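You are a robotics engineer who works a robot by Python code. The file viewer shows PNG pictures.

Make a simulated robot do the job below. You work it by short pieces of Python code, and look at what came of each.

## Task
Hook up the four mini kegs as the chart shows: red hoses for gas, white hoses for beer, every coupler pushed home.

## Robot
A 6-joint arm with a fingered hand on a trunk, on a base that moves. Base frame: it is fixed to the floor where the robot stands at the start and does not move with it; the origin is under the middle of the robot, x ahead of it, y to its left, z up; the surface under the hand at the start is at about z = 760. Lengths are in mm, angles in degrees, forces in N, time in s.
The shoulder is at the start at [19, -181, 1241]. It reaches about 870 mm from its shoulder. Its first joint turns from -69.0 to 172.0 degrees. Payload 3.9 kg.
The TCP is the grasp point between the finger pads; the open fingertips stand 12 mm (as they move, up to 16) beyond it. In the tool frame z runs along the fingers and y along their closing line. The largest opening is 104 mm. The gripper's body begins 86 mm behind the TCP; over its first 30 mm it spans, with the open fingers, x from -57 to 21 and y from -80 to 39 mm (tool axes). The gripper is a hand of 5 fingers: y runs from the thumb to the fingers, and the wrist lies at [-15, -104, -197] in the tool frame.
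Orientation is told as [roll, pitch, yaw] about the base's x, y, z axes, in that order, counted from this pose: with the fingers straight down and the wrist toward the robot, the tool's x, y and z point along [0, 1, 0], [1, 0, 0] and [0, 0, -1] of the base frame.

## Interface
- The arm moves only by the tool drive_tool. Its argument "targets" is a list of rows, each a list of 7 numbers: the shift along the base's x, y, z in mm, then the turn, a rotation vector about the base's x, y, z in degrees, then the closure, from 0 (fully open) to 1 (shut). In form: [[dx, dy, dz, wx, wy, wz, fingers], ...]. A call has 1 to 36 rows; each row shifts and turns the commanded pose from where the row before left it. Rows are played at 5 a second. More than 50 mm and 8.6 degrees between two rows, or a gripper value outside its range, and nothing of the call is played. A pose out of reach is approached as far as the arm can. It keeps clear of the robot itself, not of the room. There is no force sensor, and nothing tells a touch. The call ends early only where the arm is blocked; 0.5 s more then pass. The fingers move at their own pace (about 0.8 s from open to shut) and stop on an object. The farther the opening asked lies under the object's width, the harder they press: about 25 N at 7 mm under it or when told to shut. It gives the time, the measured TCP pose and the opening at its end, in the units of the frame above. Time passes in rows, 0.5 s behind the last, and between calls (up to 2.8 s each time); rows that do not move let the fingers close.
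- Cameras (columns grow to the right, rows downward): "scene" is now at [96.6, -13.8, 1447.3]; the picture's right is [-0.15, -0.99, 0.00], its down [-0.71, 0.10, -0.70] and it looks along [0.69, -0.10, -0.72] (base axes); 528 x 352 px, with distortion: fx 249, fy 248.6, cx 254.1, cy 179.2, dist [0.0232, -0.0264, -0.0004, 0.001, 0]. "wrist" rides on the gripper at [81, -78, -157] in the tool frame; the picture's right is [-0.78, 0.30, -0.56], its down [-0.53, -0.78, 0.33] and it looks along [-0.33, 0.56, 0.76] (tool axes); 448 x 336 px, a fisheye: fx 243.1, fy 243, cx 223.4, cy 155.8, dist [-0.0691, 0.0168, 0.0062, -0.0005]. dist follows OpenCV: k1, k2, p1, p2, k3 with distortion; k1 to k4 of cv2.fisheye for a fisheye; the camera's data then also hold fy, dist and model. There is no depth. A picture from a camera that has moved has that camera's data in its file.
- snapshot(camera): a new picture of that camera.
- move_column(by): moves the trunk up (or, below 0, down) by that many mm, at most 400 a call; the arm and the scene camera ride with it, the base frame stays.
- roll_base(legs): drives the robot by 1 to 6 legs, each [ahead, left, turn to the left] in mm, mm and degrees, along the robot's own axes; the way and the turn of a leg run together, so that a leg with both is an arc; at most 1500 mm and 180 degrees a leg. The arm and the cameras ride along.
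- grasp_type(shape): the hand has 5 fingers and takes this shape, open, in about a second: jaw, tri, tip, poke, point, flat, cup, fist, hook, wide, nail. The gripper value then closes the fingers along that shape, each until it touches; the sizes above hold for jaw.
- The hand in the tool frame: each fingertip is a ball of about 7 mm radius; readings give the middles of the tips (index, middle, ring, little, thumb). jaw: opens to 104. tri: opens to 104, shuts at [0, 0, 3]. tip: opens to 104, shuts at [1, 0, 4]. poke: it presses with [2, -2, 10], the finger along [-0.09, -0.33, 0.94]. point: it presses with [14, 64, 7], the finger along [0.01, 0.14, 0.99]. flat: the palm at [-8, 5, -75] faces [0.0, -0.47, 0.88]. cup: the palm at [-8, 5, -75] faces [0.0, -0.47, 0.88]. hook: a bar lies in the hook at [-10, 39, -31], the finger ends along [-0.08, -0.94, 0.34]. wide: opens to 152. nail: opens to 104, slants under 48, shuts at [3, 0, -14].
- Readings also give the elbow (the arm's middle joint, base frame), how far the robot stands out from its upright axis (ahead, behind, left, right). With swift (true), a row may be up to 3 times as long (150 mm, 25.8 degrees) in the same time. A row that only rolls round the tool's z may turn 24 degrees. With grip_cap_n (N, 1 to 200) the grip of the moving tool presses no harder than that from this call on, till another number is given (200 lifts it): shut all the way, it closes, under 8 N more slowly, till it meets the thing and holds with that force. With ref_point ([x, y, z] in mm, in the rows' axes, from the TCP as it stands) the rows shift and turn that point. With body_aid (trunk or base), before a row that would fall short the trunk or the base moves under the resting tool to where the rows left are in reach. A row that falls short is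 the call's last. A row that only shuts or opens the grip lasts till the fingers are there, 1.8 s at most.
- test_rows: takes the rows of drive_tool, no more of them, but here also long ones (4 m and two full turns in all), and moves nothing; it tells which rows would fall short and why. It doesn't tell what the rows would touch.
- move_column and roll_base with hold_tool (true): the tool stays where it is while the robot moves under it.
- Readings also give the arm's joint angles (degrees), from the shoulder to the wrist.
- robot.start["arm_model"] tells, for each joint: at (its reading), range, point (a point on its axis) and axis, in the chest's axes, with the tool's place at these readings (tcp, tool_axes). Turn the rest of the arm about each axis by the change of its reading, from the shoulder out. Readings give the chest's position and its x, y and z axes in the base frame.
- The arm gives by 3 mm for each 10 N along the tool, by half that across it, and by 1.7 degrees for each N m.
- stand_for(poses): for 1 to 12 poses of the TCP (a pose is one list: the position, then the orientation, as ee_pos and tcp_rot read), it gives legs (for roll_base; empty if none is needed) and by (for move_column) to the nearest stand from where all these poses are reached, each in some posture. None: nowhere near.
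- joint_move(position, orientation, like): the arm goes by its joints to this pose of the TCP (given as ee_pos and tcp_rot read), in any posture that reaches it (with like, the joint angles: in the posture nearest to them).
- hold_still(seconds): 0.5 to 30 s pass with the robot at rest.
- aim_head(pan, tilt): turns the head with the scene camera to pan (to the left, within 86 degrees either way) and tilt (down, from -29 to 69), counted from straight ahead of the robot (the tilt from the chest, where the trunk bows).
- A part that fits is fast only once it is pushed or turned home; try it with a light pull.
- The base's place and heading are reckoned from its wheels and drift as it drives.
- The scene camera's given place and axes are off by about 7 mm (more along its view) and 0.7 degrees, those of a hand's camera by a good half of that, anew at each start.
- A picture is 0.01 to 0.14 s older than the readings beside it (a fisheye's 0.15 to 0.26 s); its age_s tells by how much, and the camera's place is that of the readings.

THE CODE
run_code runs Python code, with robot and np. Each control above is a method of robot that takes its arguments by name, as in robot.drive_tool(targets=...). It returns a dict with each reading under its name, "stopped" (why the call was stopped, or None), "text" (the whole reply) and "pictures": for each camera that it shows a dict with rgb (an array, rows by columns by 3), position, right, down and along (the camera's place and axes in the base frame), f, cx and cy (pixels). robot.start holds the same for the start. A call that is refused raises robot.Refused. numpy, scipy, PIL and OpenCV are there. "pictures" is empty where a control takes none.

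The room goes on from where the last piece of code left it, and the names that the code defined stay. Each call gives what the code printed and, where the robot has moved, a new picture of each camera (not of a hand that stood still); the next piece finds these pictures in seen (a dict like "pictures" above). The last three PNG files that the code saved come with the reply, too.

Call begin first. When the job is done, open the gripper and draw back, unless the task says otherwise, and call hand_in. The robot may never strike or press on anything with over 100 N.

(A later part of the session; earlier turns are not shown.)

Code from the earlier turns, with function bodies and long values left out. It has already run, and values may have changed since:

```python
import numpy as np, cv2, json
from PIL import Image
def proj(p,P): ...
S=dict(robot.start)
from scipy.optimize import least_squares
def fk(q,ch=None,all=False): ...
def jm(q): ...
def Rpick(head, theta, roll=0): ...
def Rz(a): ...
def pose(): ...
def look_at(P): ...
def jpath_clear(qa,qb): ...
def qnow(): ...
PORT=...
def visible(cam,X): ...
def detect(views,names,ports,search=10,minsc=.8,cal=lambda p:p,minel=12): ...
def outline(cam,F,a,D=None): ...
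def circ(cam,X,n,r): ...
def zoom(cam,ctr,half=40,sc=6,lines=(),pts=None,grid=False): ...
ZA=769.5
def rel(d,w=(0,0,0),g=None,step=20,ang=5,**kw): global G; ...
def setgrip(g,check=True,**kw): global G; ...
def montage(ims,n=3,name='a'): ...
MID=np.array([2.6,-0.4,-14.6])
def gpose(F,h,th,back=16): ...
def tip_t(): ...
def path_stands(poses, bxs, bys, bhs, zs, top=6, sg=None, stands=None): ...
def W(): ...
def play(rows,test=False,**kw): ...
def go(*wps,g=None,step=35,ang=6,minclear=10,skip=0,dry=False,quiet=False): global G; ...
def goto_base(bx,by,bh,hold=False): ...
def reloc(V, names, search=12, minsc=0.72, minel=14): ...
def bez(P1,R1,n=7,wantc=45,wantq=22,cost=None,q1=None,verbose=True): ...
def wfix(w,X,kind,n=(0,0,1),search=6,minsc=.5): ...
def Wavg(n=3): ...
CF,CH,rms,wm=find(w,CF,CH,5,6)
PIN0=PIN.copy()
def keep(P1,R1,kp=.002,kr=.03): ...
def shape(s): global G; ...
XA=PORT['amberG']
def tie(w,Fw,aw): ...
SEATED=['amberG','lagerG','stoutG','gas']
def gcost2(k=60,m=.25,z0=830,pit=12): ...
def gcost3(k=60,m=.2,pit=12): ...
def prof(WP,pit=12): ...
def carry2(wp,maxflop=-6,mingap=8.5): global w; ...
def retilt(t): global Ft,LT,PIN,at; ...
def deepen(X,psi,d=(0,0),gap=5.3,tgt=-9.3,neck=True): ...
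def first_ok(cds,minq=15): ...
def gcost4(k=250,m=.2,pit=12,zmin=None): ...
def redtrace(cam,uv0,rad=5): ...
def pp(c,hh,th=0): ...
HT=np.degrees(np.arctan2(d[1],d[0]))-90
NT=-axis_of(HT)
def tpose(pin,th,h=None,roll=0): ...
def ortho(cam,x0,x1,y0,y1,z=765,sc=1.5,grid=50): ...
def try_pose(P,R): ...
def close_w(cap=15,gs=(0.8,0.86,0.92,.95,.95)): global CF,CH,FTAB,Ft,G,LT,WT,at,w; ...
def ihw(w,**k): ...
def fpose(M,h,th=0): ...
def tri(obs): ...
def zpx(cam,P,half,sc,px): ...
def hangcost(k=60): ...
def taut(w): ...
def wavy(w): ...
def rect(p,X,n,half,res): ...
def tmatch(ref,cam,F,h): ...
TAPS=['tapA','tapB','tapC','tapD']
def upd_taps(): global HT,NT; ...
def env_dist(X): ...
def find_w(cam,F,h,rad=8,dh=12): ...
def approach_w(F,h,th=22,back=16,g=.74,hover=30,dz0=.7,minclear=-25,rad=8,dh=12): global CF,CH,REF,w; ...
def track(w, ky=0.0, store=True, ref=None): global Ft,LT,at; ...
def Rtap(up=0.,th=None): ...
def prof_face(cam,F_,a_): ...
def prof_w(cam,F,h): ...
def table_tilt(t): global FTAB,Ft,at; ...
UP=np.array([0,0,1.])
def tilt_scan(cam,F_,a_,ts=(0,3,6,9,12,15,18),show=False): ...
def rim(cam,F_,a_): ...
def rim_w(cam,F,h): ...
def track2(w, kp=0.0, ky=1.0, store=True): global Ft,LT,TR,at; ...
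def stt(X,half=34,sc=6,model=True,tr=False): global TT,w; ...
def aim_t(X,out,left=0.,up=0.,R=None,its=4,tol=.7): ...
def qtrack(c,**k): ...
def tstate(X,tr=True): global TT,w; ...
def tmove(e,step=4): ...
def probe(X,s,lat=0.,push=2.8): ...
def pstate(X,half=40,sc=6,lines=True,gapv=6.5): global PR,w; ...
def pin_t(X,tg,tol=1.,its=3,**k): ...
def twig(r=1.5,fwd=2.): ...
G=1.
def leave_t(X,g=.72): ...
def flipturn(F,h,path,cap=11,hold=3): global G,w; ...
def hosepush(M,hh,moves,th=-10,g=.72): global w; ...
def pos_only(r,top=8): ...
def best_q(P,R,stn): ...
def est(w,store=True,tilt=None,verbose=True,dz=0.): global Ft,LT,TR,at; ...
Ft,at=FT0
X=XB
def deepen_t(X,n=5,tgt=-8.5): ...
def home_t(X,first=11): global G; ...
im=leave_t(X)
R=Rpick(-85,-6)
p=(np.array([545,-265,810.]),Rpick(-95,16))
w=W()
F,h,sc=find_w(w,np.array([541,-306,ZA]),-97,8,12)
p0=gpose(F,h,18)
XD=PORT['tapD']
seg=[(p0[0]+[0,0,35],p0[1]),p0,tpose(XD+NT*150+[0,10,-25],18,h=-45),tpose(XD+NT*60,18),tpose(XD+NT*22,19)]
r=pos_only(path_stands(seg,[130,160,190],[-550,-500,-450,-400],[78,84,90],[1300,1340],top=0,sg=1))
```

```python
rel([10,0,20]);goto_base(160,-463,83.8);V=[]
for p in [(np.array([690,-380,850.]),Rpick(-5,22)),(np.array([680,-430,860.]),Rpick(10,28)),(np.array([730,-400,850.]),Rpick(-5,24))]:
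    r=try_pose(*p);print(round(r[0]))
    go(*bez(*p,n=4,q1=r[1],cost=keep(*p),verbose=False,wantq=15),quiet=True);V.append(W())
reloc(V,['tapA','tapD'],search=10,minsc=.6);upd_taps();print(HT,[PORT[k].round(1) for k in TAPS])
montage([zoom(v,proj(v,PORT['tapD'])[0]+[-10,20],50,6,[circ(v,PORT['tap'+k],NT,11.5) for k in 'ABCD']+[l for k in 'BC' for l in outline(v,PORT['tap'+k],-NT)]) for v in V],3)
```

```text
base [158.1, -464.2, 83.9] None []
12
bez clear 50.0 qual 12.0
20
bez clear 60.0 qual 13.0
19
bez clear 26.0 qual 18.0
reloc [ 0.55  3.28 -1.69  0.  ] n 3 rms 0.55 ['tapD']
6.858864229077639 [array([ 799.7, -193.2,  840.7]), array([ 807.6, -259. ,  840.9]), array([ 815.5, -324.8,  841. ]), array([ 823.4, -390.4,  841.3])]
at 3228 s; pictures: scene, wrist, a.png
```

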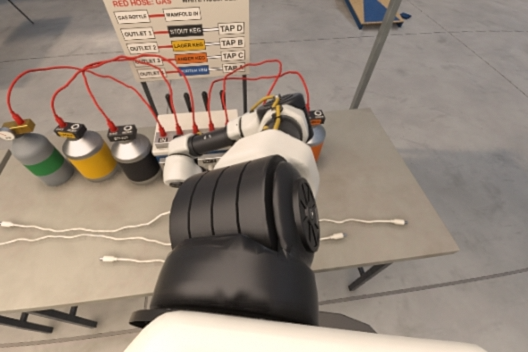

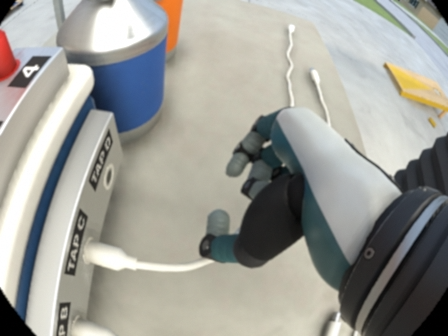

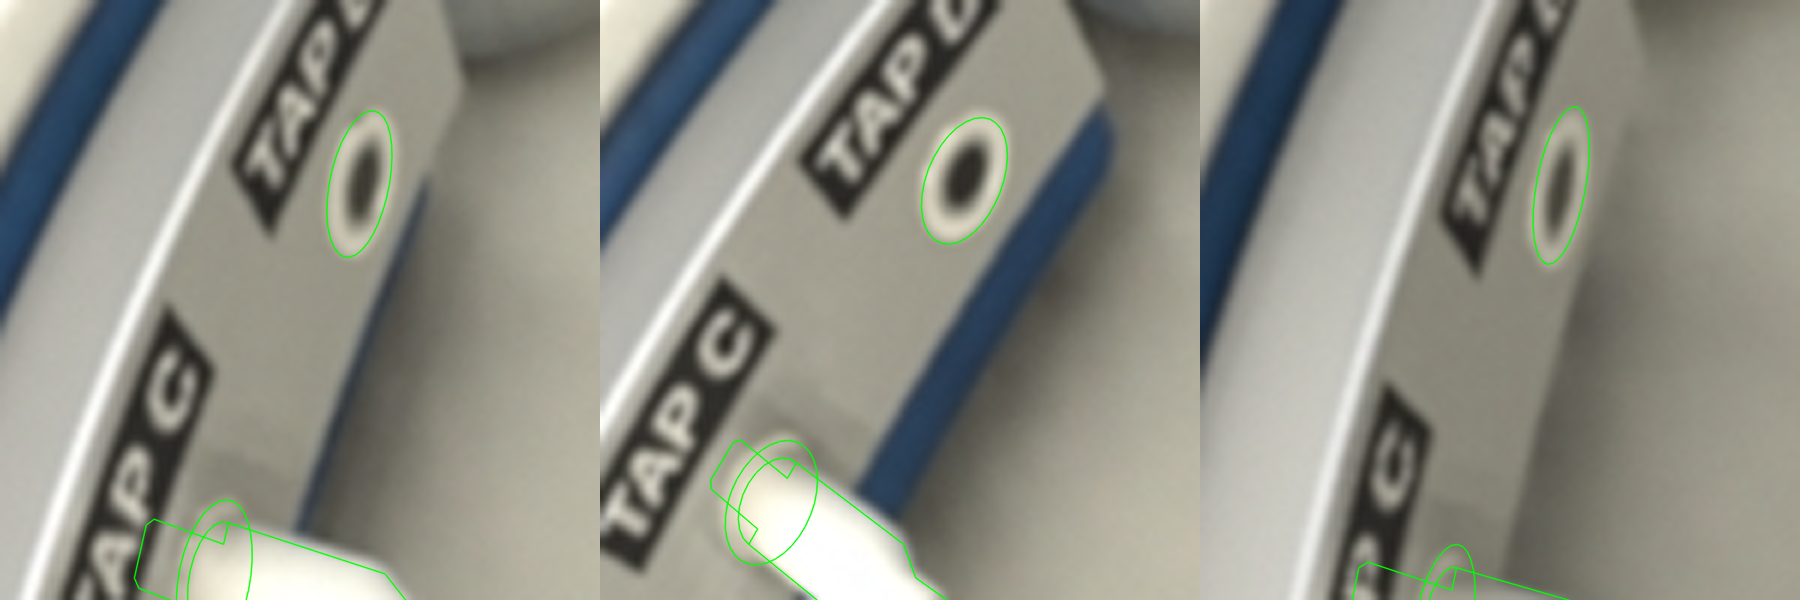

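```python
def reloc_xy(V,names,z,search=6,minsc=.6):
    dz=z-np.mean([PORT[k][2] for k in names])
    for k in PORT: PORT[k]=PORT[k]+[0,0,dz]
    O=detect(V,names,PORT,search,minsc,minel=12)
    o=least_squares(lambda x:np.concatenate([proj(V[i],PORT[k]+np.r_[x,0])[0]-uv for i,k,uv,sc in O]),np.zeros(2));print('reloc_xy',o.x.round(2),len(O),o.fun.round(1))
    for k in PORT: PORT[k]=PORT[k]+np.r_[o.x,0]
reloc_xy(V,['tapD'],842.6);XD=PORT['tapD'];print(XD)
F=np.array([542,-302,ZA]);Pg,Rg=gpose(F,-100,18);p=(Pg+[0,10,45],Rg);r=try_pose(*p);print(round(r[0]))
go(*bez(*p,n=7,q1=r[1],cost=keep(*p),wantq=15,verbose=False),quiet=True);w=W()
F,h,sc=find_w(w,F,-100,10,12)
ims,ok=approach_w(F,h,th=18,rad=4,dh=6,minclear=-5);print(ok)
if ok:
    pre=w;ims.append(close_w(14));FT0=FTAB;print(rim_w(pre,CF,CH),rim(WT,*FT0))
montage(ims,4)
```

```text
reloc_xy [-0.7   0.45] 3 [-0.5 -0.1 -0.4  0.9  0.5 -0.8]
[ 822.67680065 -389.97844352  842.6       ]
27
bez clear 41.0 qual 15.0
  find_w [ 540.8 -302.9  769.5] -97.7 0.94 -> [ 542.  -303.   769.5] -100.4 0.29 0.77
  find_w [ 540.6 -302.7  769.5] -97.1 0.93 -> [ 541.9 -303.   769.5] -99.8 0.26 0.68
  match [ 541.9 -304.   769.5] -100.9 0.98
  match [ 540.8 -302.9  769.5] -102.2 0.98
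  rest [-0.1 -1.3 -0.4]
  rest [-1.3  0.4  0.4]
True
  closed [ 17.7   1.4 -10. ] yaw -2.5 pitch 17.9 0.98 L 29.8 [[3.3, 12.7, -14.6], [2.2, -13.4, -16.0]] 13.0
(15.9, 0.15, 5.3) (11.2, 0.13, 5.3)
at 3242 s; pictures: scene, wrist, a.png
```

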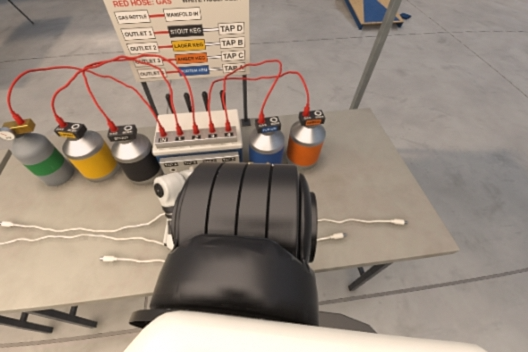

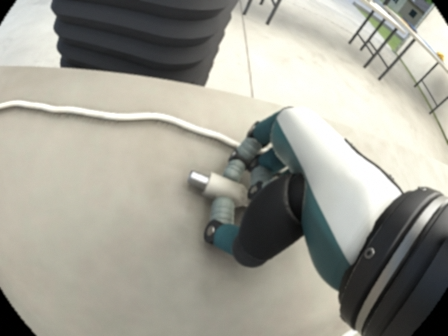

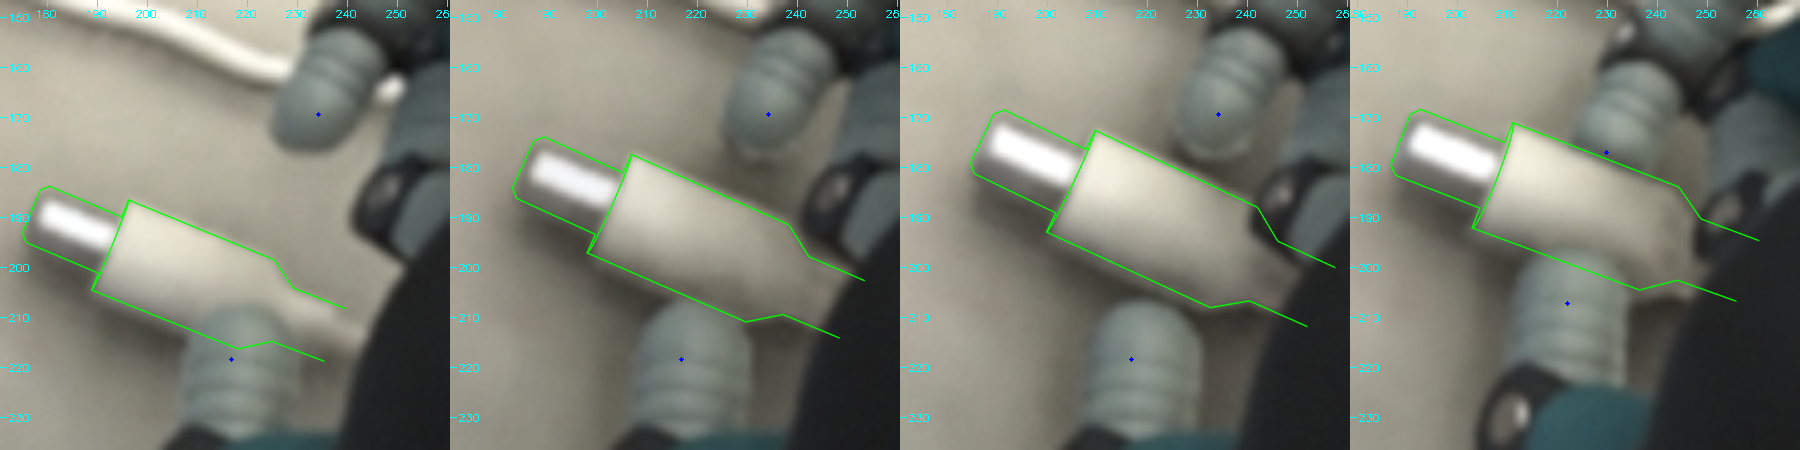

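```python
X=XD;rel([0,0,15],step=8);ims=[]
for M,hh in [((560,-345,800),-82),((600,-392,825),-52),((660,-412,850),-24),((725,-406,855),-2),((762,-398,846),8)]:
    R=Rpick(hh,18);go((np.array(M,float)-R@PIN0,R),step=10,ang=4,minclear=0,quiet=True);w=W();print(hh,S['finger_gap'],S['fingertips'][0],S['fingertips'][4]);ims.append(zoom(w,(210,185),36,5,(),None,True))
    if S['finger_gap']<9.5: break
w=Wavg(3);est(w);w2=wfix(w,X,'t',NT);DX=w2['P']-w['P'];im0=zoom(w2,(185,175),44,6,list(outline(w2,w2['P']+w['R']@Ft,w['R']@at))+[circ(w2,X,NT,11.5)],None,True)
montage(ims,5);Image.fromarray(im0).save('b.png')
```

```text
-82 12.7 [3.1, 12.6, -13.2] [2.2, -13.4, -16.0]
-52 12.7 [3.1, 12.6, -13.2] [2.2, -13.4, -16.0]
-24 12.8 [3.1, 12.6, -13.2] [4.2, -13.0, -16.3]
-2 12.8 [3.1, 12.6, -13.2] [4.2, -13.0, -16.3]
8 12.8 [3.1, 12.6, -13.2] [3.2, -13.0, -15.5]
   est score 0.97 gap 0.25 tilt 5.4 tip [32.   1.7 -7.5] pitch 14.5 yaw 4.5 axis y at pinch -0.6
   wrist ring [149.2 158.4] 0.75 [ 0.3  0.3 -0.1]
at 3255 s; pictures: scene, wrist, a.png, b.png
```

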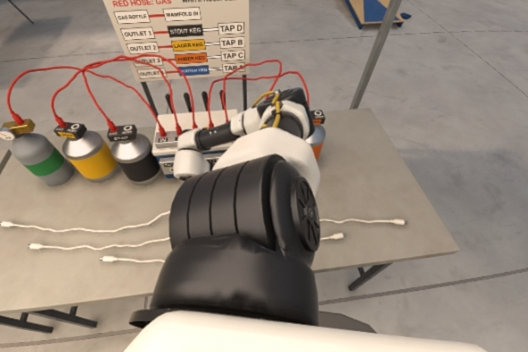

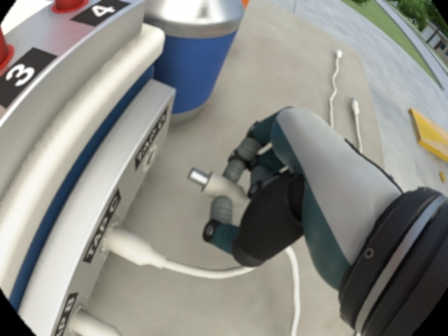

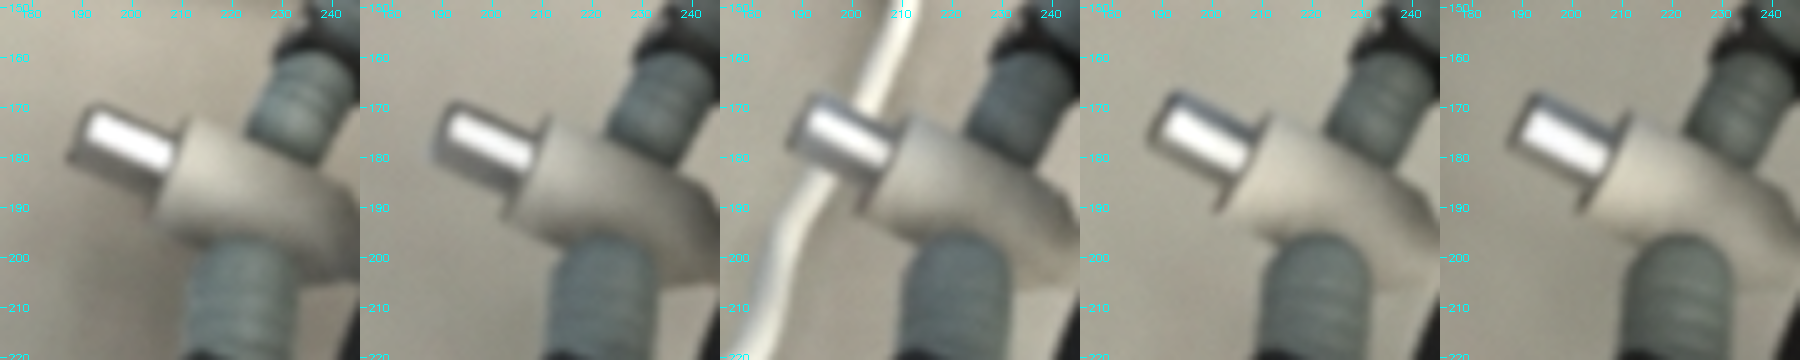

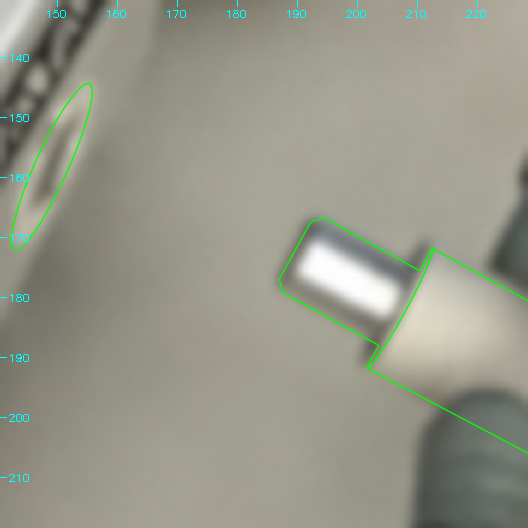

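```python
R=Rtap(up=2)
go((X-DX+NT*10-R@tip_t(),R),step=7,ang=3,minclear=0);w=Wavg(3);est(w)
TR=(w,Ft.copy(),at.copy());ims=[]
for s_ in (0,-1.6,1.6,-3):
    ok,im=probe(X,s_);ims.append(im)
    if ok or S['finger_gap']<9.6: break
if ok: ims=deepen_t(X)
montage(ims,5)
```

```text
go 4 {'ok': True, 'margin': 25, 'clear': (9, 'c_tapC', 5), 'dq': 2, 'q': [-27, 65, 0, 78, -139, 87, -15]}
   est score 0.99 gap 0.24 tilt 5.1 tip [31.8  1.8 -7.3] pitch 14.9 yaw 4.5 axis y at pinch -0.5
probe s=0.0 from [ 2.  -0.1  0.2] 0.27 to [-1.4  0.6  0.7] 0.26 score 0.99 gap 13.4 IN?
tip out,left,up [-3.7  2.1  0.8] | pinch [25.3  0.4 -0.3] gap 12.8 [2.8, 12.8, -14.7] [3.4, -12.8, -16.1]
tip out,left,up [-6.1 -0.3  0.4] | pinch [22.9 -2.  -0.7] gap 12.8 [2.8, 12.8, -14.7] [3.4, -12.8, -16.1]
tip out,left,up [-7.8  0.2  1.8] | pinch [21.3 -1.5  0.7] gap 12.8 [2.8, 12.8, -14.7] [3.4, -12.8, -16.1]
tip out,left,up [-8.8  0.8  0.5] | pinch [20.3 -0.9 -0.6] gap 12.7 [2.8, 12.8, -14.7] [1.8, -12.7, -16.9]
at 3267 s; pictures: scene, wrist, a.png
```

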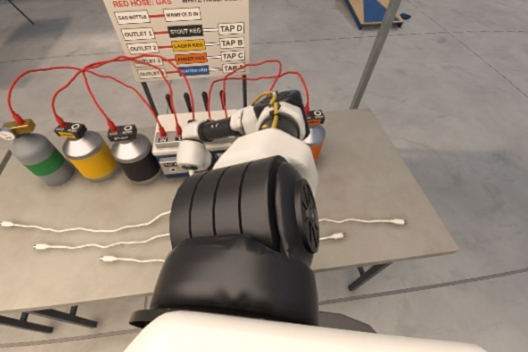

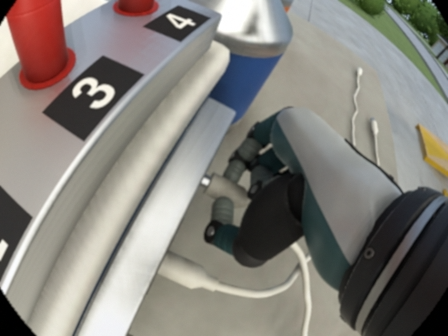

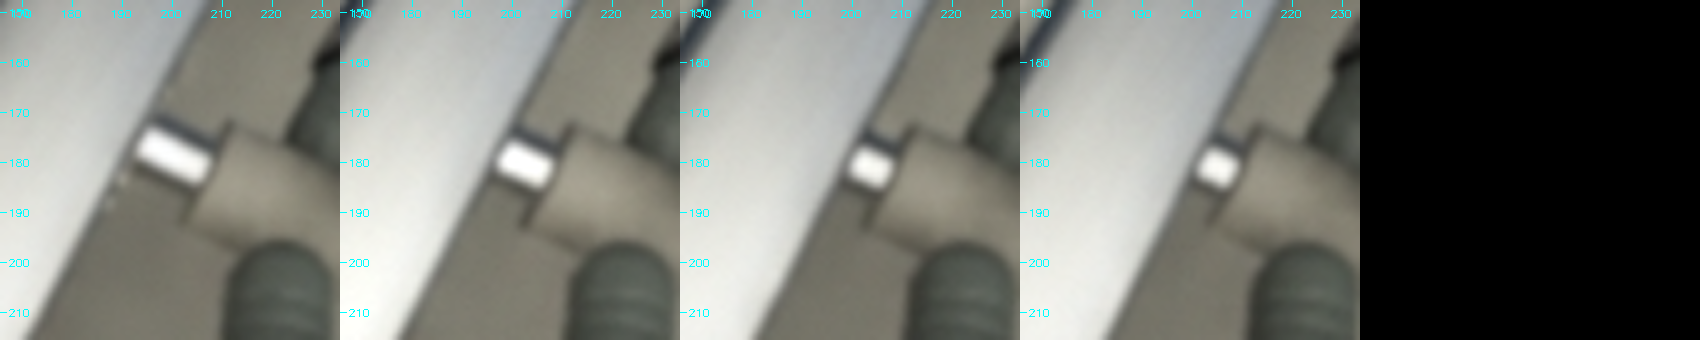

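```python
def metal(w,X):
    # brightest spot on the axis just outside the port, against the body
    g=w['rgb'].astype(np.float32).mean(2);f=lambda P:cv2.remap(g,*[u.astype(np.float32).reshape(-1,1) for u in proj(w,np.array(P)).T],cv2.INTER_LINEAR).ravel()
    a=f([X+NT*s for s in np.arange(0,6,.5)]);b=f([X+NT*s for s in np.arange(9,16,1.)]);return round(float(a.max()/b.mean()),2)
def home_t(X,first=11):
    global G
    play([[0,0,0,0,0,0,g] for g in (0.8,0.88,0.95,1,1)],grip_cap_n=13);G=1.
    ims=[pstate(X)];print('  metal',metal(w,X))
    tmove([-first,-PR[1]*.7,-PR[2]*.7+1.],step=4);ims.append(pstate(X,gapv=0));print('  metal',metal(w,X))
    for i in range(3):
        if (i>0 and metal(w,X)<1.1) or PR[0]<28.5 or S['finger_gap']>12.5: break
        tmove([0,-PR[1]*.8,(-PR[2]+.3)*.8]);twig(1.5,2.);ims.append(pstate(X,gapv=0));print('  metal',metal(w,X))
    return ims
def neck_t(X,left=.8):
    tmove([3,0,0]);setgrip(.75)
    P,R=pose();go(tpose(P+R@PIN0+NT*18,20),step=7,ang=3,minclear=-15,quiet=True)
    return [pin_t(X,(38.5,left,-.5),gapv=6)]
ims=neck_t(X)
if metal(w,X)>1.15: ims+=home_t(X)
montage([cv2.resize(i,(380,380)) for i in ims],5)
```

```text
pinch out,left,up [37.7 -0.5  0.3] gap 27.1 [1.8, 20.1, -14.4] [2.5, -20.6, -15.1]
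pinch out,left,up [37.9  0.8 -0.6] gap 27.1 [1.8, 20.1, -14.4] [2.5, -20.6, -15.1]
pinch out,left,up [38.6  1.  -0.9] gap 10.6 [3.2, 12.5, -13.9] [3.3, -12.7, -15.9]
  metal 1.35
pinch out,left,up [32.4 -0.3 -0.7] gap 10.5 [3.2, 12.5, -13.9] [-0.2, -13.4, -15.5]
  metal 1.36
pinch out,left,up [28.7  0.2  0.1] gap 10.5 [3.2, 12.5, -13.9] [1.6, -13.7, -16.0]
  metal 0.97
at 3279 s; pictures: scene, wrist, a.png
```

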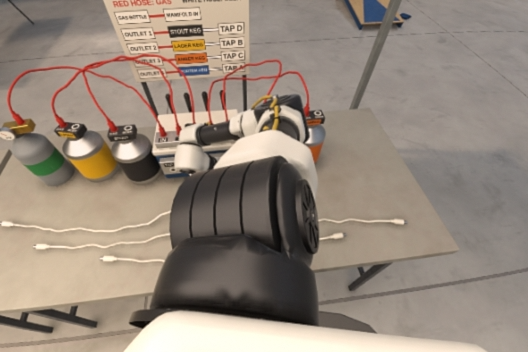

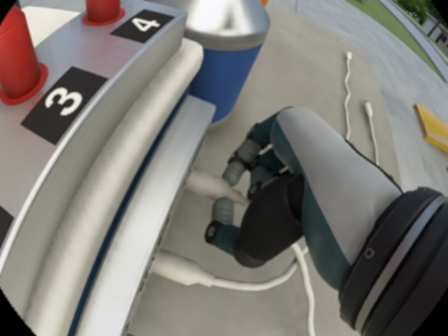

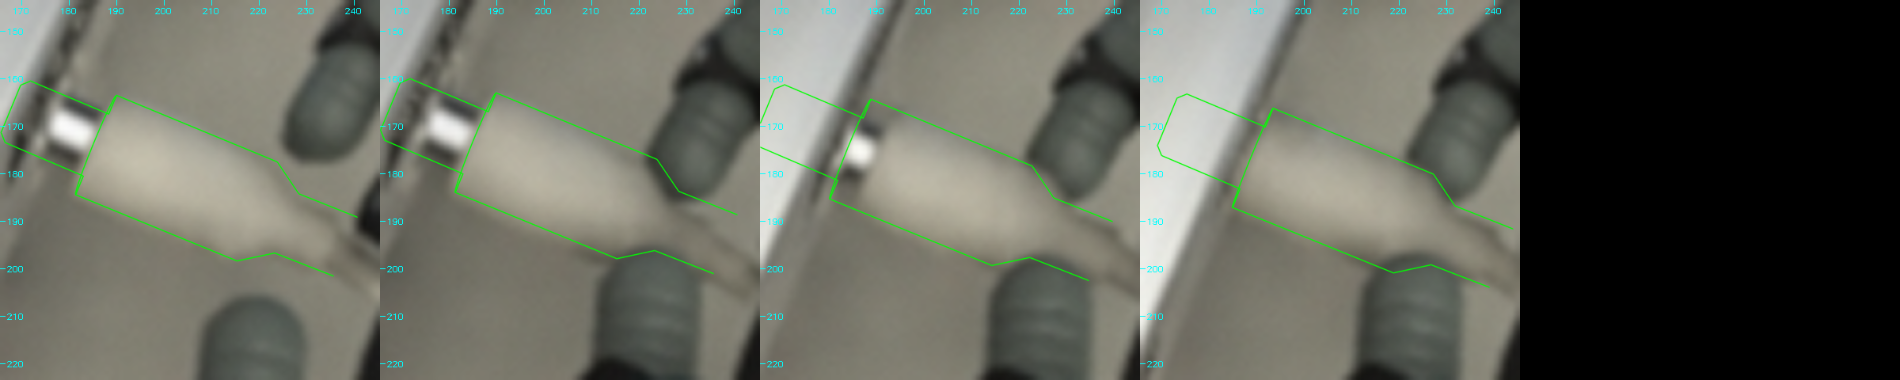

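```python
im=leave_t(X);SEATED.append('tapD');montage([im],1)
p=(np.array([580,-230,880.]),Rpick(-35,22));r=try_pose(*p);print(round(r[0]),r[1].round())
go(*bez(*p,n=4,q1=r[1],cost=keep(*p),wantq=15,verbose=False),quiet=True);w=W()
Image.fromarray(ortho(w,400,800,-450,100,z=768,sc=2)).save('b.png')
XA=PORT['tapA'];p0=gpose(np.array([505,-20,ZA]),90,18)
seg=[(p0[0]+[0,0,35],p0[1]),p0,tpose(XA+NT*190+[0,50,0],18,h=55),tpose(XA+NT*60,18),tpose(XA+NT*22,19)]
r=path_stands(seg,[0,50,100,150],[-100,0,100,200,300],[0,15,30,45],[1240,1340],top=6,sg=-1)
```

```text
Traceback (most recent call last):
  File "code549", line 2, in <module>
    p=(np.array([580,-230,880.]),Rpick(-35,22));r=try_pose(*p);print(round(r[0]),r[1].round())
                                                                                 ^^^^^^^^^^
AttributeError: 'NoneType' object has no attribute 'round'
at 3283 s; pictures: scene, wrist, a.png
```

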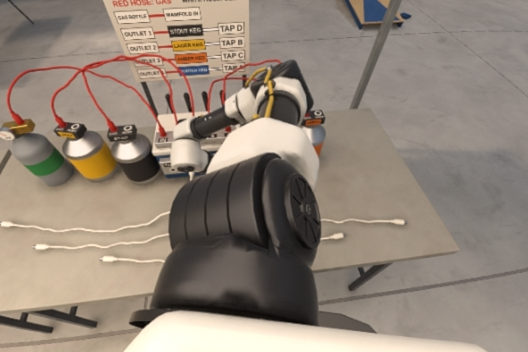

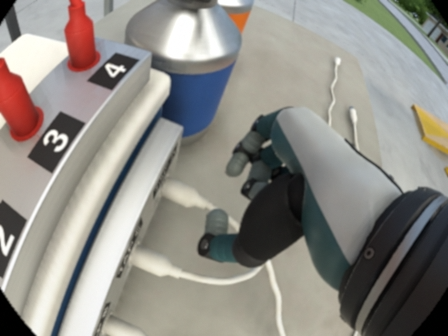

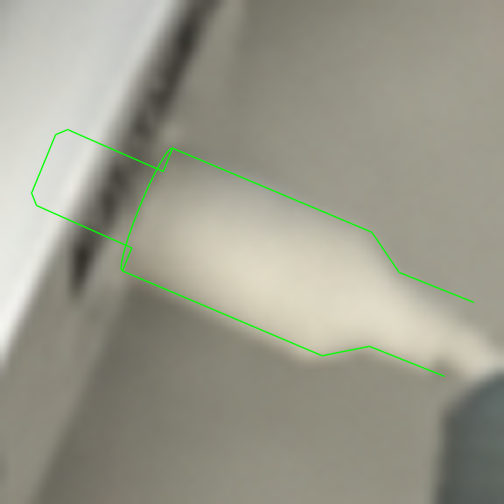

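```python
rel(NT*25+UP*8);goto_base(-250,-463,83.9);print(pose()[0],qnow())
q=np.array([-8,55,0,92,-110,90,25.]);print(jpath_clear(qnow(),q));jm(q)
q=np.array([4,30,0,115,10,-85,49.]);p,r=fk(q);print(p.round(),jpath_clear(qnow(),q))
jm(q);SG=-1;print(S['stopped'],qnow(),pose()[0])
XA=PORT['tapA'];p0=gpose(np.array([505,-20,ZA]),90,18)
seg=[(p0[0]+[0,0,35],p0[1]),p0,tpose(XA+NT*190+[0,50,0],18,h=55),tpose(XA+NT*60,18),tpose(XA+NT*22,19)]
r=path_stands(seg,[0,50,100,150],[-100,0,100,200,300],[0,15,30,45],[1240,1340],top=6,sg=-1)
```

```text
base [-243.2, -461.0, 84.1] None []
[ 349.4 -393.6  871.6] [ -37.5   76.9    0.    90.5 -127.    88.1    3. ]
(137, 'table', 0)
[188. -49. 994.] (254, 'table', 5)
None [  3.5  30.6   0.  115.6  10.5 -84.9  49.7] [188.1 -49.4 993.9]
(32, (100, 0, 45, 1340), [-36, 11, 0, 109, -18, -39, 71], [6, 32, 0, 66, -9, -81, 130])
(31, (100, 100, 30, 1340), [-33, 19, 0, 109, 1, -36, 52], [21, 26, 0, 51, -18, -68, 117])
(28, (150, 100, 30, 1340), [-40, 15, 0, 113, -4, -33, 53], [8, 26, 0, 68, -15, -75, 120])
(28, (150, 100, 15, 1340), [-26, 4, 0, 112, 9, -45, 20], [26, 11, 0, 51, -32, -66, 111])
(27, (50, 0, 45, 1340), [-30, 18, 0, 105, -12, -41, 71], [19, 31, 0, 47, -12, -72, 126])
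(26, (100, 200, 15, 1240), [-33, 45, 0, 123, 21, -41, 52], [35, 23, 0, 54, -18, -72, 98])
at 3296 s; pictures: scene, wrist
```

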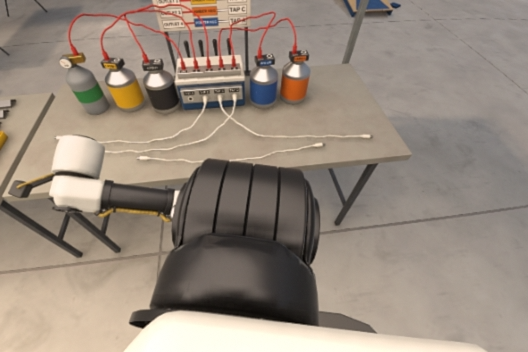

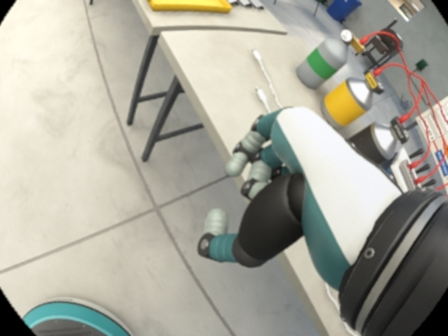

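```python
goto_base(85,40,40);print(pose()[0]);look_at([680,-150,780]);V=[]
for p in [(np.array([680,-200,865.]),Rpick(45,18)),(np.array([670,-260,865.]),Rpick(25,28)),(np.array([715,-170,850.]),Rpick(8,24)),(np.array([660,-130,820.]),Rpick(20,28))]:
    r=try_pose(*p);print(round(r[0]))
    if r[0]>12: go(*bez(*p,n=4,q1=r[1],cost=keep(*p),verbose=False),quiet=True);V.append(W())
montage([zoom(v,proj(v,PORT['tapA'])[0],45,5,[circ(v,PORT['tap'+k],NT,11.5) for k in 'ABCD']) for v in V],4)
```

```text
base [80.2, 33.0, 39.8] None []
[674.3  22.9 993.5]
34
bez clear 58.0 qual 33.0
27
bez clear 54.0 qual 27.0
36
bez clear 46.0 qual 26.0
46
bez clear 63.0 qual 36.0
at 3314 s; pictures: scene, wrist, a.png
```

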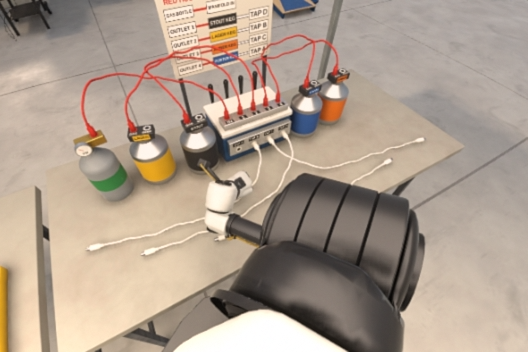

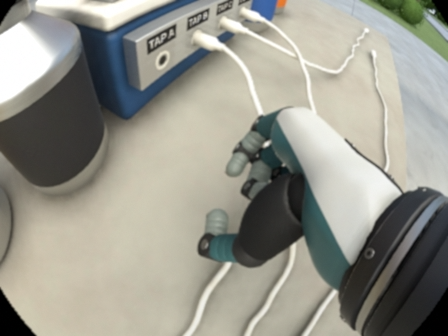

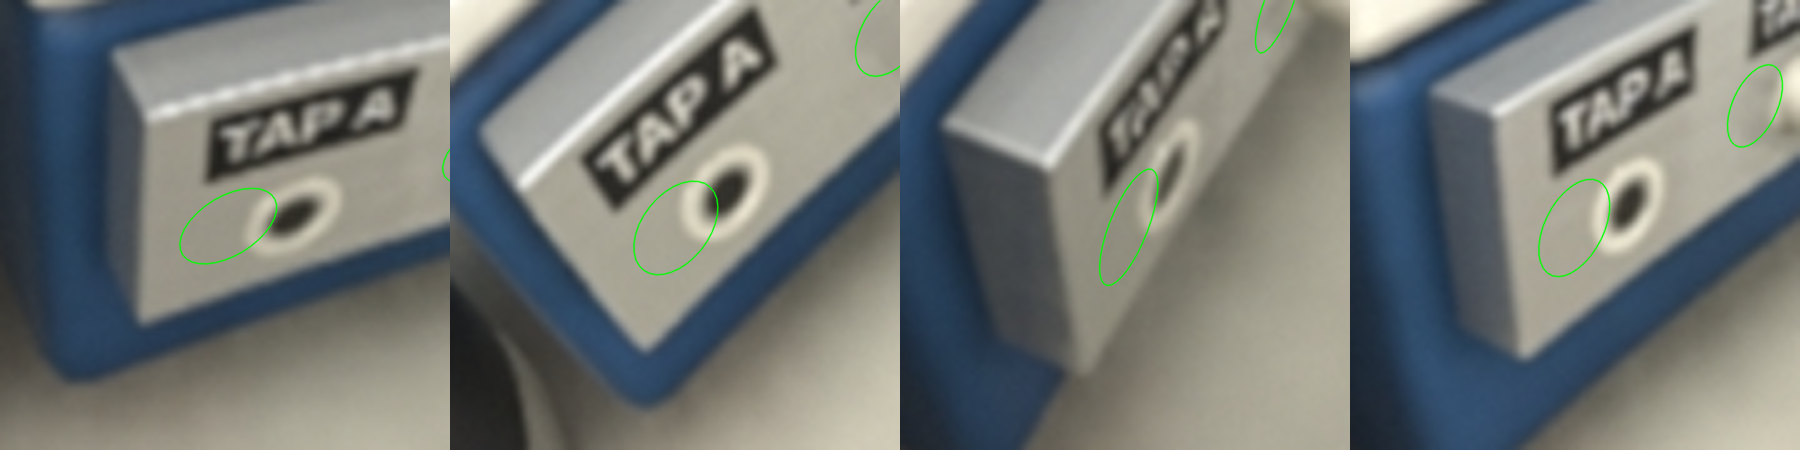

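```python
for k in PORT: PORT[k]=PORT[k]+[-1,-15,0]
reloc(V,['tapA'],search=8,minsc=.6);print(PORT['tapA'])
# heading from the panel's bright top edge
def edge_heading(v):
    A=PORT['tapA'];g=v['rgb'].astype(np.float32).mean(2);pts=[]
    for l in np.arange(15,-200,-10):
        P=np.array([A+np.cross(UP,-NT)*l+NT*o+[0,0,33] for o in np.arange(-12,10,.25)]);uv=proj(v,P)
        if (uv.min()<3) or uv[:,0].max()>444 or not visible(v,P[44])[0]: continue
        I=cv2.remap(g,uv[:,:1].astype(np.float32),uv[:,1:].astype(np.float32),cv2.INTER_CUBIC).ravel();pts.append((l,-12+.25*np.argmax(I)))
    p=np.array(pts);c=np.polyfit(p[:,0],p[:,1],1);return np.degrees(c[0]).round(2),np.std(p[:,1]-np.polyval(c,p[:,0])).round(2),len(p)
print(HT,[edge_heading(v) for v in V[:2]])
F=np.array([505,-30,ZA]);Pg,Rg=gpose(F,90,18);p=(Pg+[0,-15,50],Rg);r=try_pose(*p);print(round(r[0]))
go(*bez(*p,n=5,q1=r[1],cost=keep(*p),verbose=False),quiet=True);w=W()
montage([ortho(w,400,700,-200,100,z=768,sc=2.5)],1)
```

```text
reloc [ 0.85  0.53 -0.95  0.  ] n 4 rms 0.57 ['tapA']
[ 798.8083498  -207.25164358  841.04167253]
6.858864229077639 [(np.float64(-0.96), np.float64(0.22), 22), (np.float64(-0.89), np.float64(0.17), 22)]
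34
bez clear 48.0 qual 34.0
at 3319 s; pictures: scene, wrist, a.png
```

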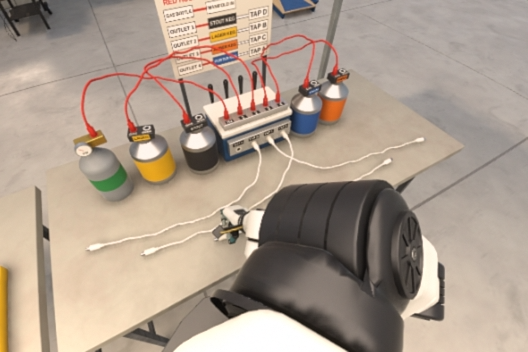

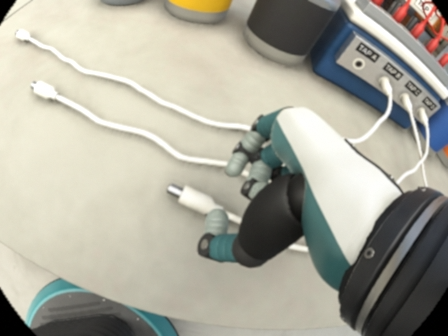

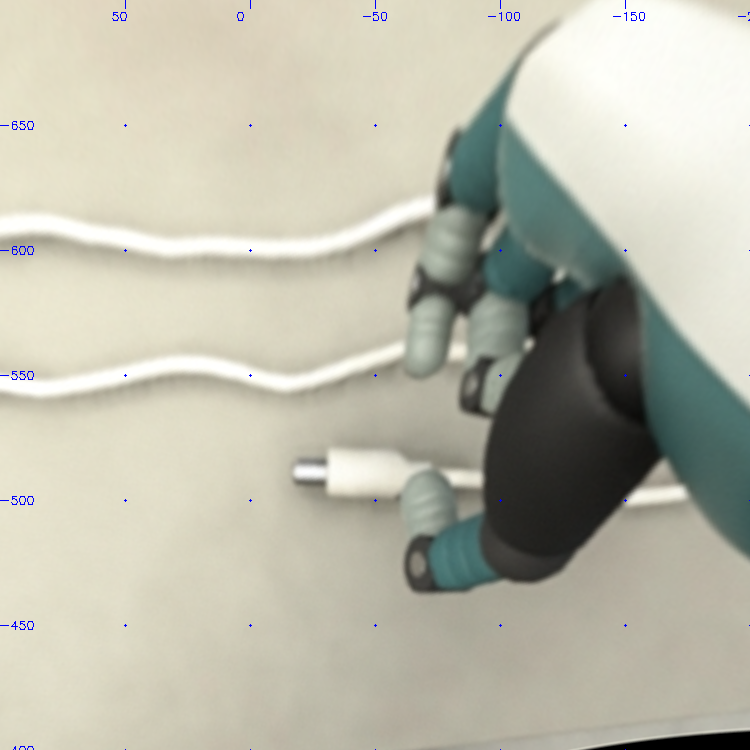

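```python
A=PORT['tapA'].copy()
for k in PORT: PORT[k]=Rz(-.93)@(PORT[k]-A)+A
upd_taps();reloc_xy(V,['tapA'],841.6);X=PORT['tapA'];print(HT,X)
F,h,sc=find_w(w,np.array([511,-33,ZA]),88,6,12)
ims,ok=approach_w(F,h,th=18,rad=4,dh=6,minclear=-5);print(ok)
if ok:
    pre=w;ims.append(close_w(14));FT0=FTAB;print(rim_w(pre,CF,CH),rim(WT,*FT0))
montage(ims,4)
```

```text
reloc_xy [-0.35  0.23] 4 [-0.5 -0.1  0.5 -0.5  0.8  0.6 -0.8 -0.6]
5.928864229077661 [ 798.45540771 -207.01942536  841.6       ]
  find_w [510.6 -30.9 769.5] 87.0 0.96 -> [510.6 -30.9 769.5] 88.5 0.12 0.93
  find_w [509.8 -31.2 769.5] 87.9 0.97 -> [509.7 -30.9 769.5] 88.7 0.19 0.84
  match [510.5 -30.7 769.5] 90.1 0.97
  match [509.8 -30.3 769.5] 89.7 0.98
  rest [ 1.   0.8 -0.8]
True
  closed [18.4  1.3 -6.4] yaw -0.5 pitch 18.0 0.98 L 31.8 [[3.2, 14.1, -14.3], [2.9, -13.3, -16.6]] 13.7
(11.4, 0.26, 3.6) (13.1, 0.14, 3.8)
at 3325 s; pictures: scene, wrist, a.png
```

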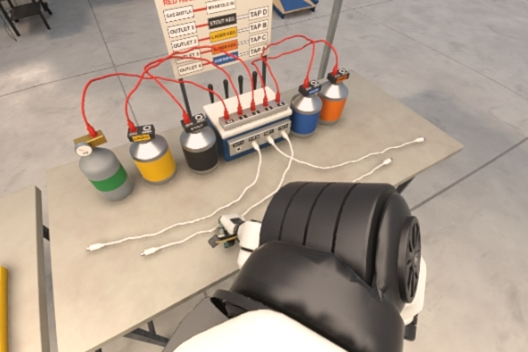

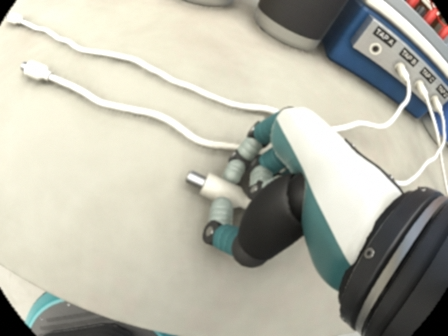

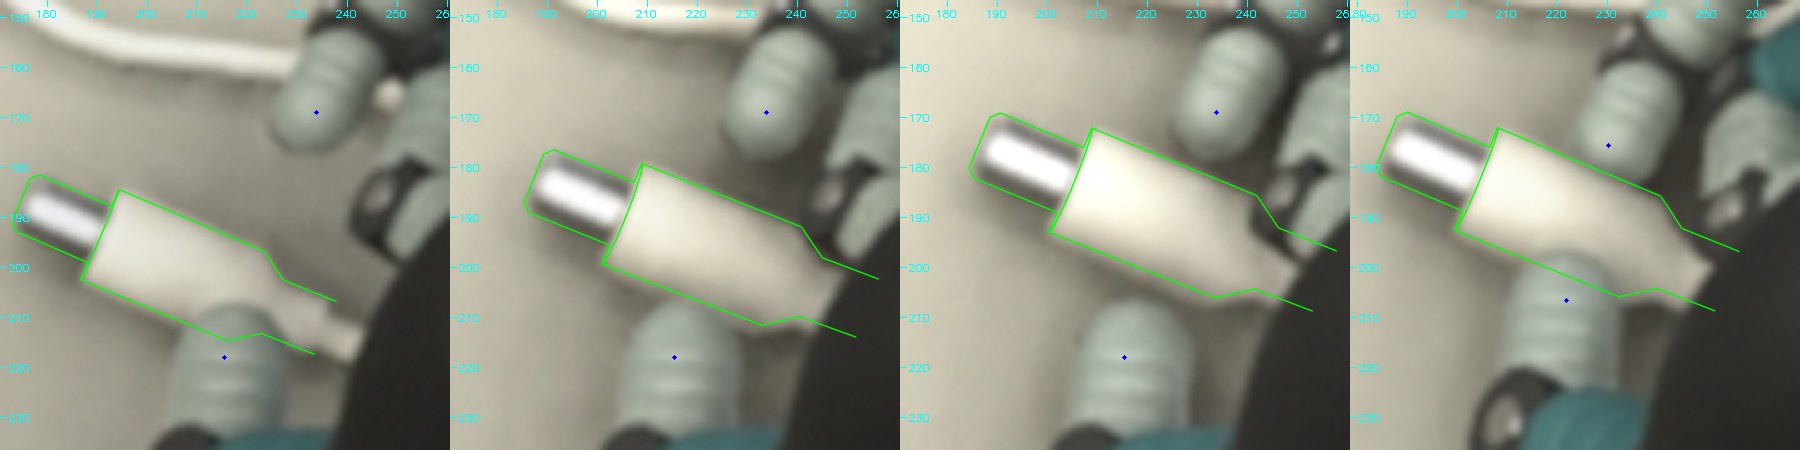

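```python
rel([0,0,15],step=8);ims=[]
for M,hh in [((535,-50,802),78),((590,-85,828),55),((655,-150,848),30),((710,-202,852),10),((738,-213,845),3)]:
    R=Rpick(hh,18);go((np.array(M,float)-R@PIN0,R),step=10,ang=4,minclear=0,quiet=True);w=W();print(hh,S['finger_gap'],S['fingertips'][0],S['fingertips'][4]);ims.append(zoom(w,(210,185),36,5,(),None,True))
    if S['finger_gap']<9.5: break
w=Wavg(3);est(w);w2=wfix(w,X,'t',NT);DX=w2['P']-w['P'];im0=zoom(w2,(185,175),44,6,list(outline(w2,w2['P']+w['R']@Ft,w['R']@at))+[circ(w2,X,NT,11.5)],None,True)
montage(ims,5);Image.fromarray(im0).save('b.png')
```

```text
78 13.0 [2.1, 13.0, -13.7] [2.4, -13.9, -14.4]
55 13.2 [2.1, 13.0, -13.7] [2.5, -13.5, -15.3]
30 13.2 [2.1, 13.0, -13.7] [2.5, -13.5, -15.3]
10 13.2 [2.1, 13.0, -13.7] [2.5, -13.5, -15.3]
3 13.2 [2.1, 13.0, -13.7] [2.5, -13.5, -15.3]
   est score 0.95 gap 0.11 tilt 0.3 tip [31.6 -0.7 -3.5] pitch 22.0 yaw 0.2 axis y at pinch -0.8
   wrist ring [149.  163.6] 0.62 [ 0.1 -0.3  0.2]
at 3339 s; pictures: scene, wrist, a.png, b.png
```

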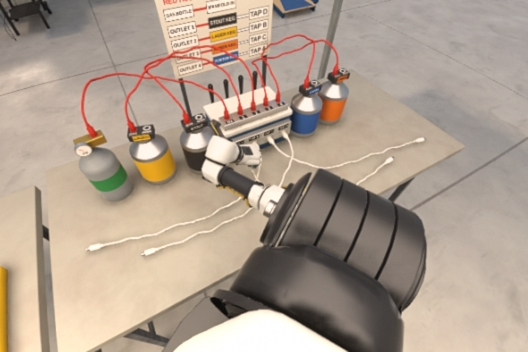

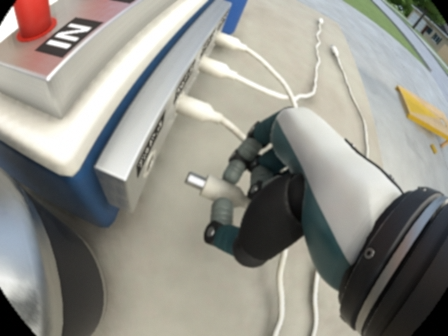

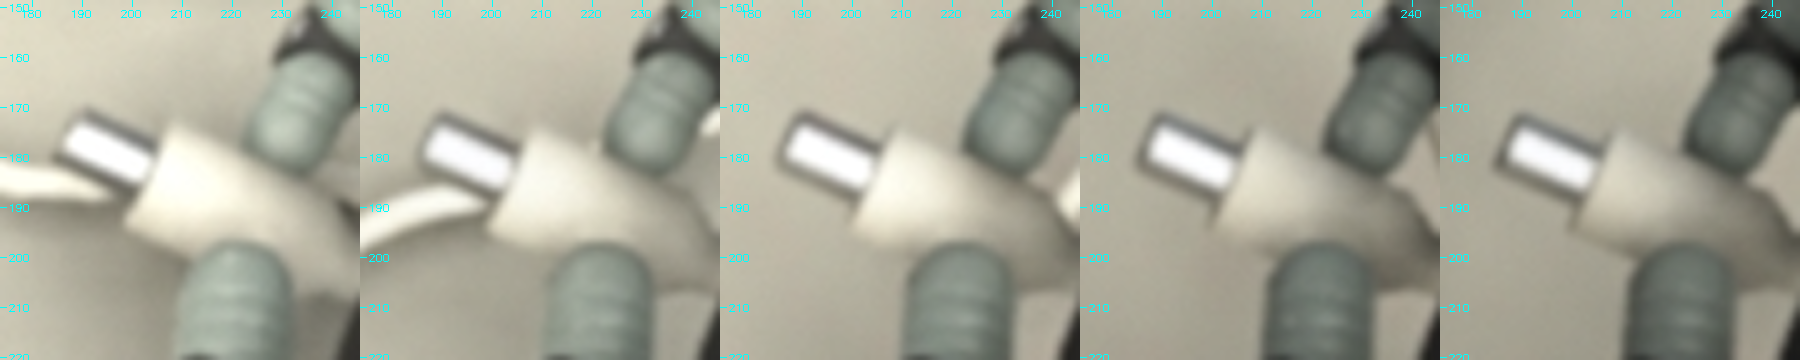

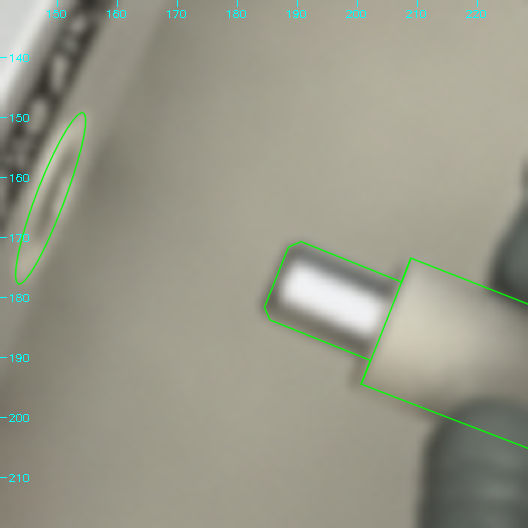

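```python
import inspect
print(X,DX,HT,NT,G)
R=Rtap(up=1); go((X-DX+NT*10-R@tip_t(),R),step=7,ang=3,minclear=0); w=Wavg(3); est(w); TR=(w,Ft.copy(),at.copy())
im=stt(X,half=40,sc=8)
montage([im]) if False else None
```

```text
[ 798.45540771 -207.01942536  841.6       ] [ 0.07187364 -0.32648853  0.1639894 ] 5.928864229077661 [-0.99465091 -0.10329363 -0.        ] 0.95
go 4 {'ok': True, 'margin': 35, 'clear': (15, 'c_tapB', 3), 'dq': 2, 'q': [8, 31, 0, 63, -12, -74, 130]}
   est score 0.94 gap 0.12 tilt 0.6 tip [31.8 -0.9 -3.6] pitch 21.7 yaw -0.1 axis y at pinch -0.9
tip out,left,up [10.1 -1.7 -0.2] | pinch [40.9 -2.2 -1.2] gap 13.2 [2.1, 13.0, -13.7] [2.5, -13.5, -15.3]
at 3341 s; pictures: scene, wrist
```

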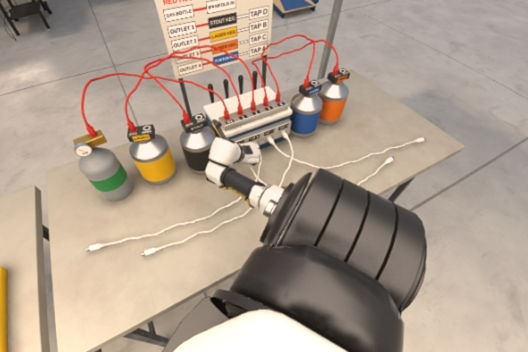

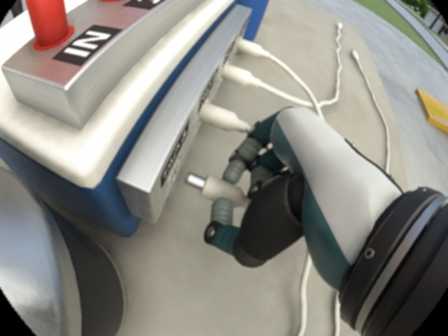

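```python
ims=[]
for s in (0,1.6,-1.6,3.0):
    ok,im=probe(X,s);ims.append(im)
    if ok: break
montage(ims,n=4)
```

```text
probe s=0.0 from [ 2.6 -1.6  1.2] 0.13 to [ 0.5  0.3 -0.7] 0.13 score 0.98 gap 13.2 
probe s=1.6 from [2.2 0.5 1.7] 0.11 to [-1.   0.5  1.2] 0.14 score 0.98 gap 13.2 
probe s=-1.6 from [ 3.5 -1.3 -2.1] 0.11 to [ 0.9  0.1 -1.5] 0.18 score 0.98 gap 12.6 
probe s=3.0 from [2.5 1.  3.5] 0.14 to [-1.8  1.3  2. ] 0.16 score 0.98 gap 12.1 IN?
at 3369 s; pictures: scene, wrist, a.png
```

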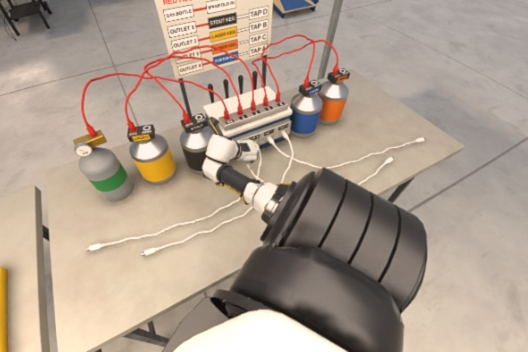

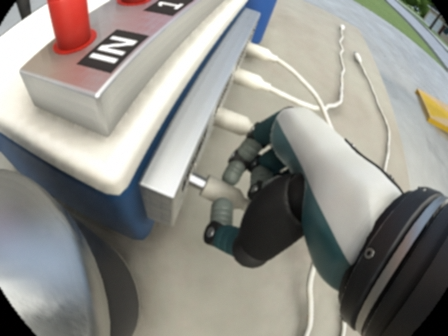

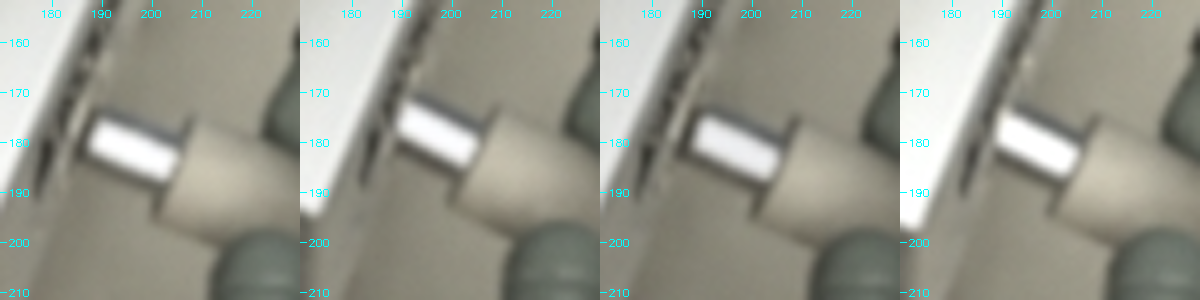

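```python
ims=[stt(X,sc=7,tr=True)]
tmove([-2,0,0],step=2.5);ims.append(stt(X,sc=7,tr=True))
montage(ims,n=2)
```

```text
track2 turn 1.5 slide -0.7 dy -0.3 score 0.98 tip [31.1 -0.5 -3.9] pitch 21.7 yaw 1.5 rim (10.6, 0.16, 0.2) gap 12.1
tip out,left,up [-1.9  1.3  2. ] | pinch [28.1  1.2  1. ] gap 12.1 [2.1, 13.0, -13.7] [2.0, -13.7, -15.3]
   track2 turn 1.6 slide -1.3 dy -0.3 score 0.97 tip [30.6 -0.4 -4.1] pitch 21.7 yaw 1.6 rim (12.4, 0.19, 0.4) gap 12.1
tip out,left,up [-2.1  1.1  3. ] | pinch [27.3  1.2  2. ] gap 12.1 [2.1, 13.0, -13.7] [2.0, -13.7, -15.3]
at 3371 s; pictures: scene, wrist, a.png
```

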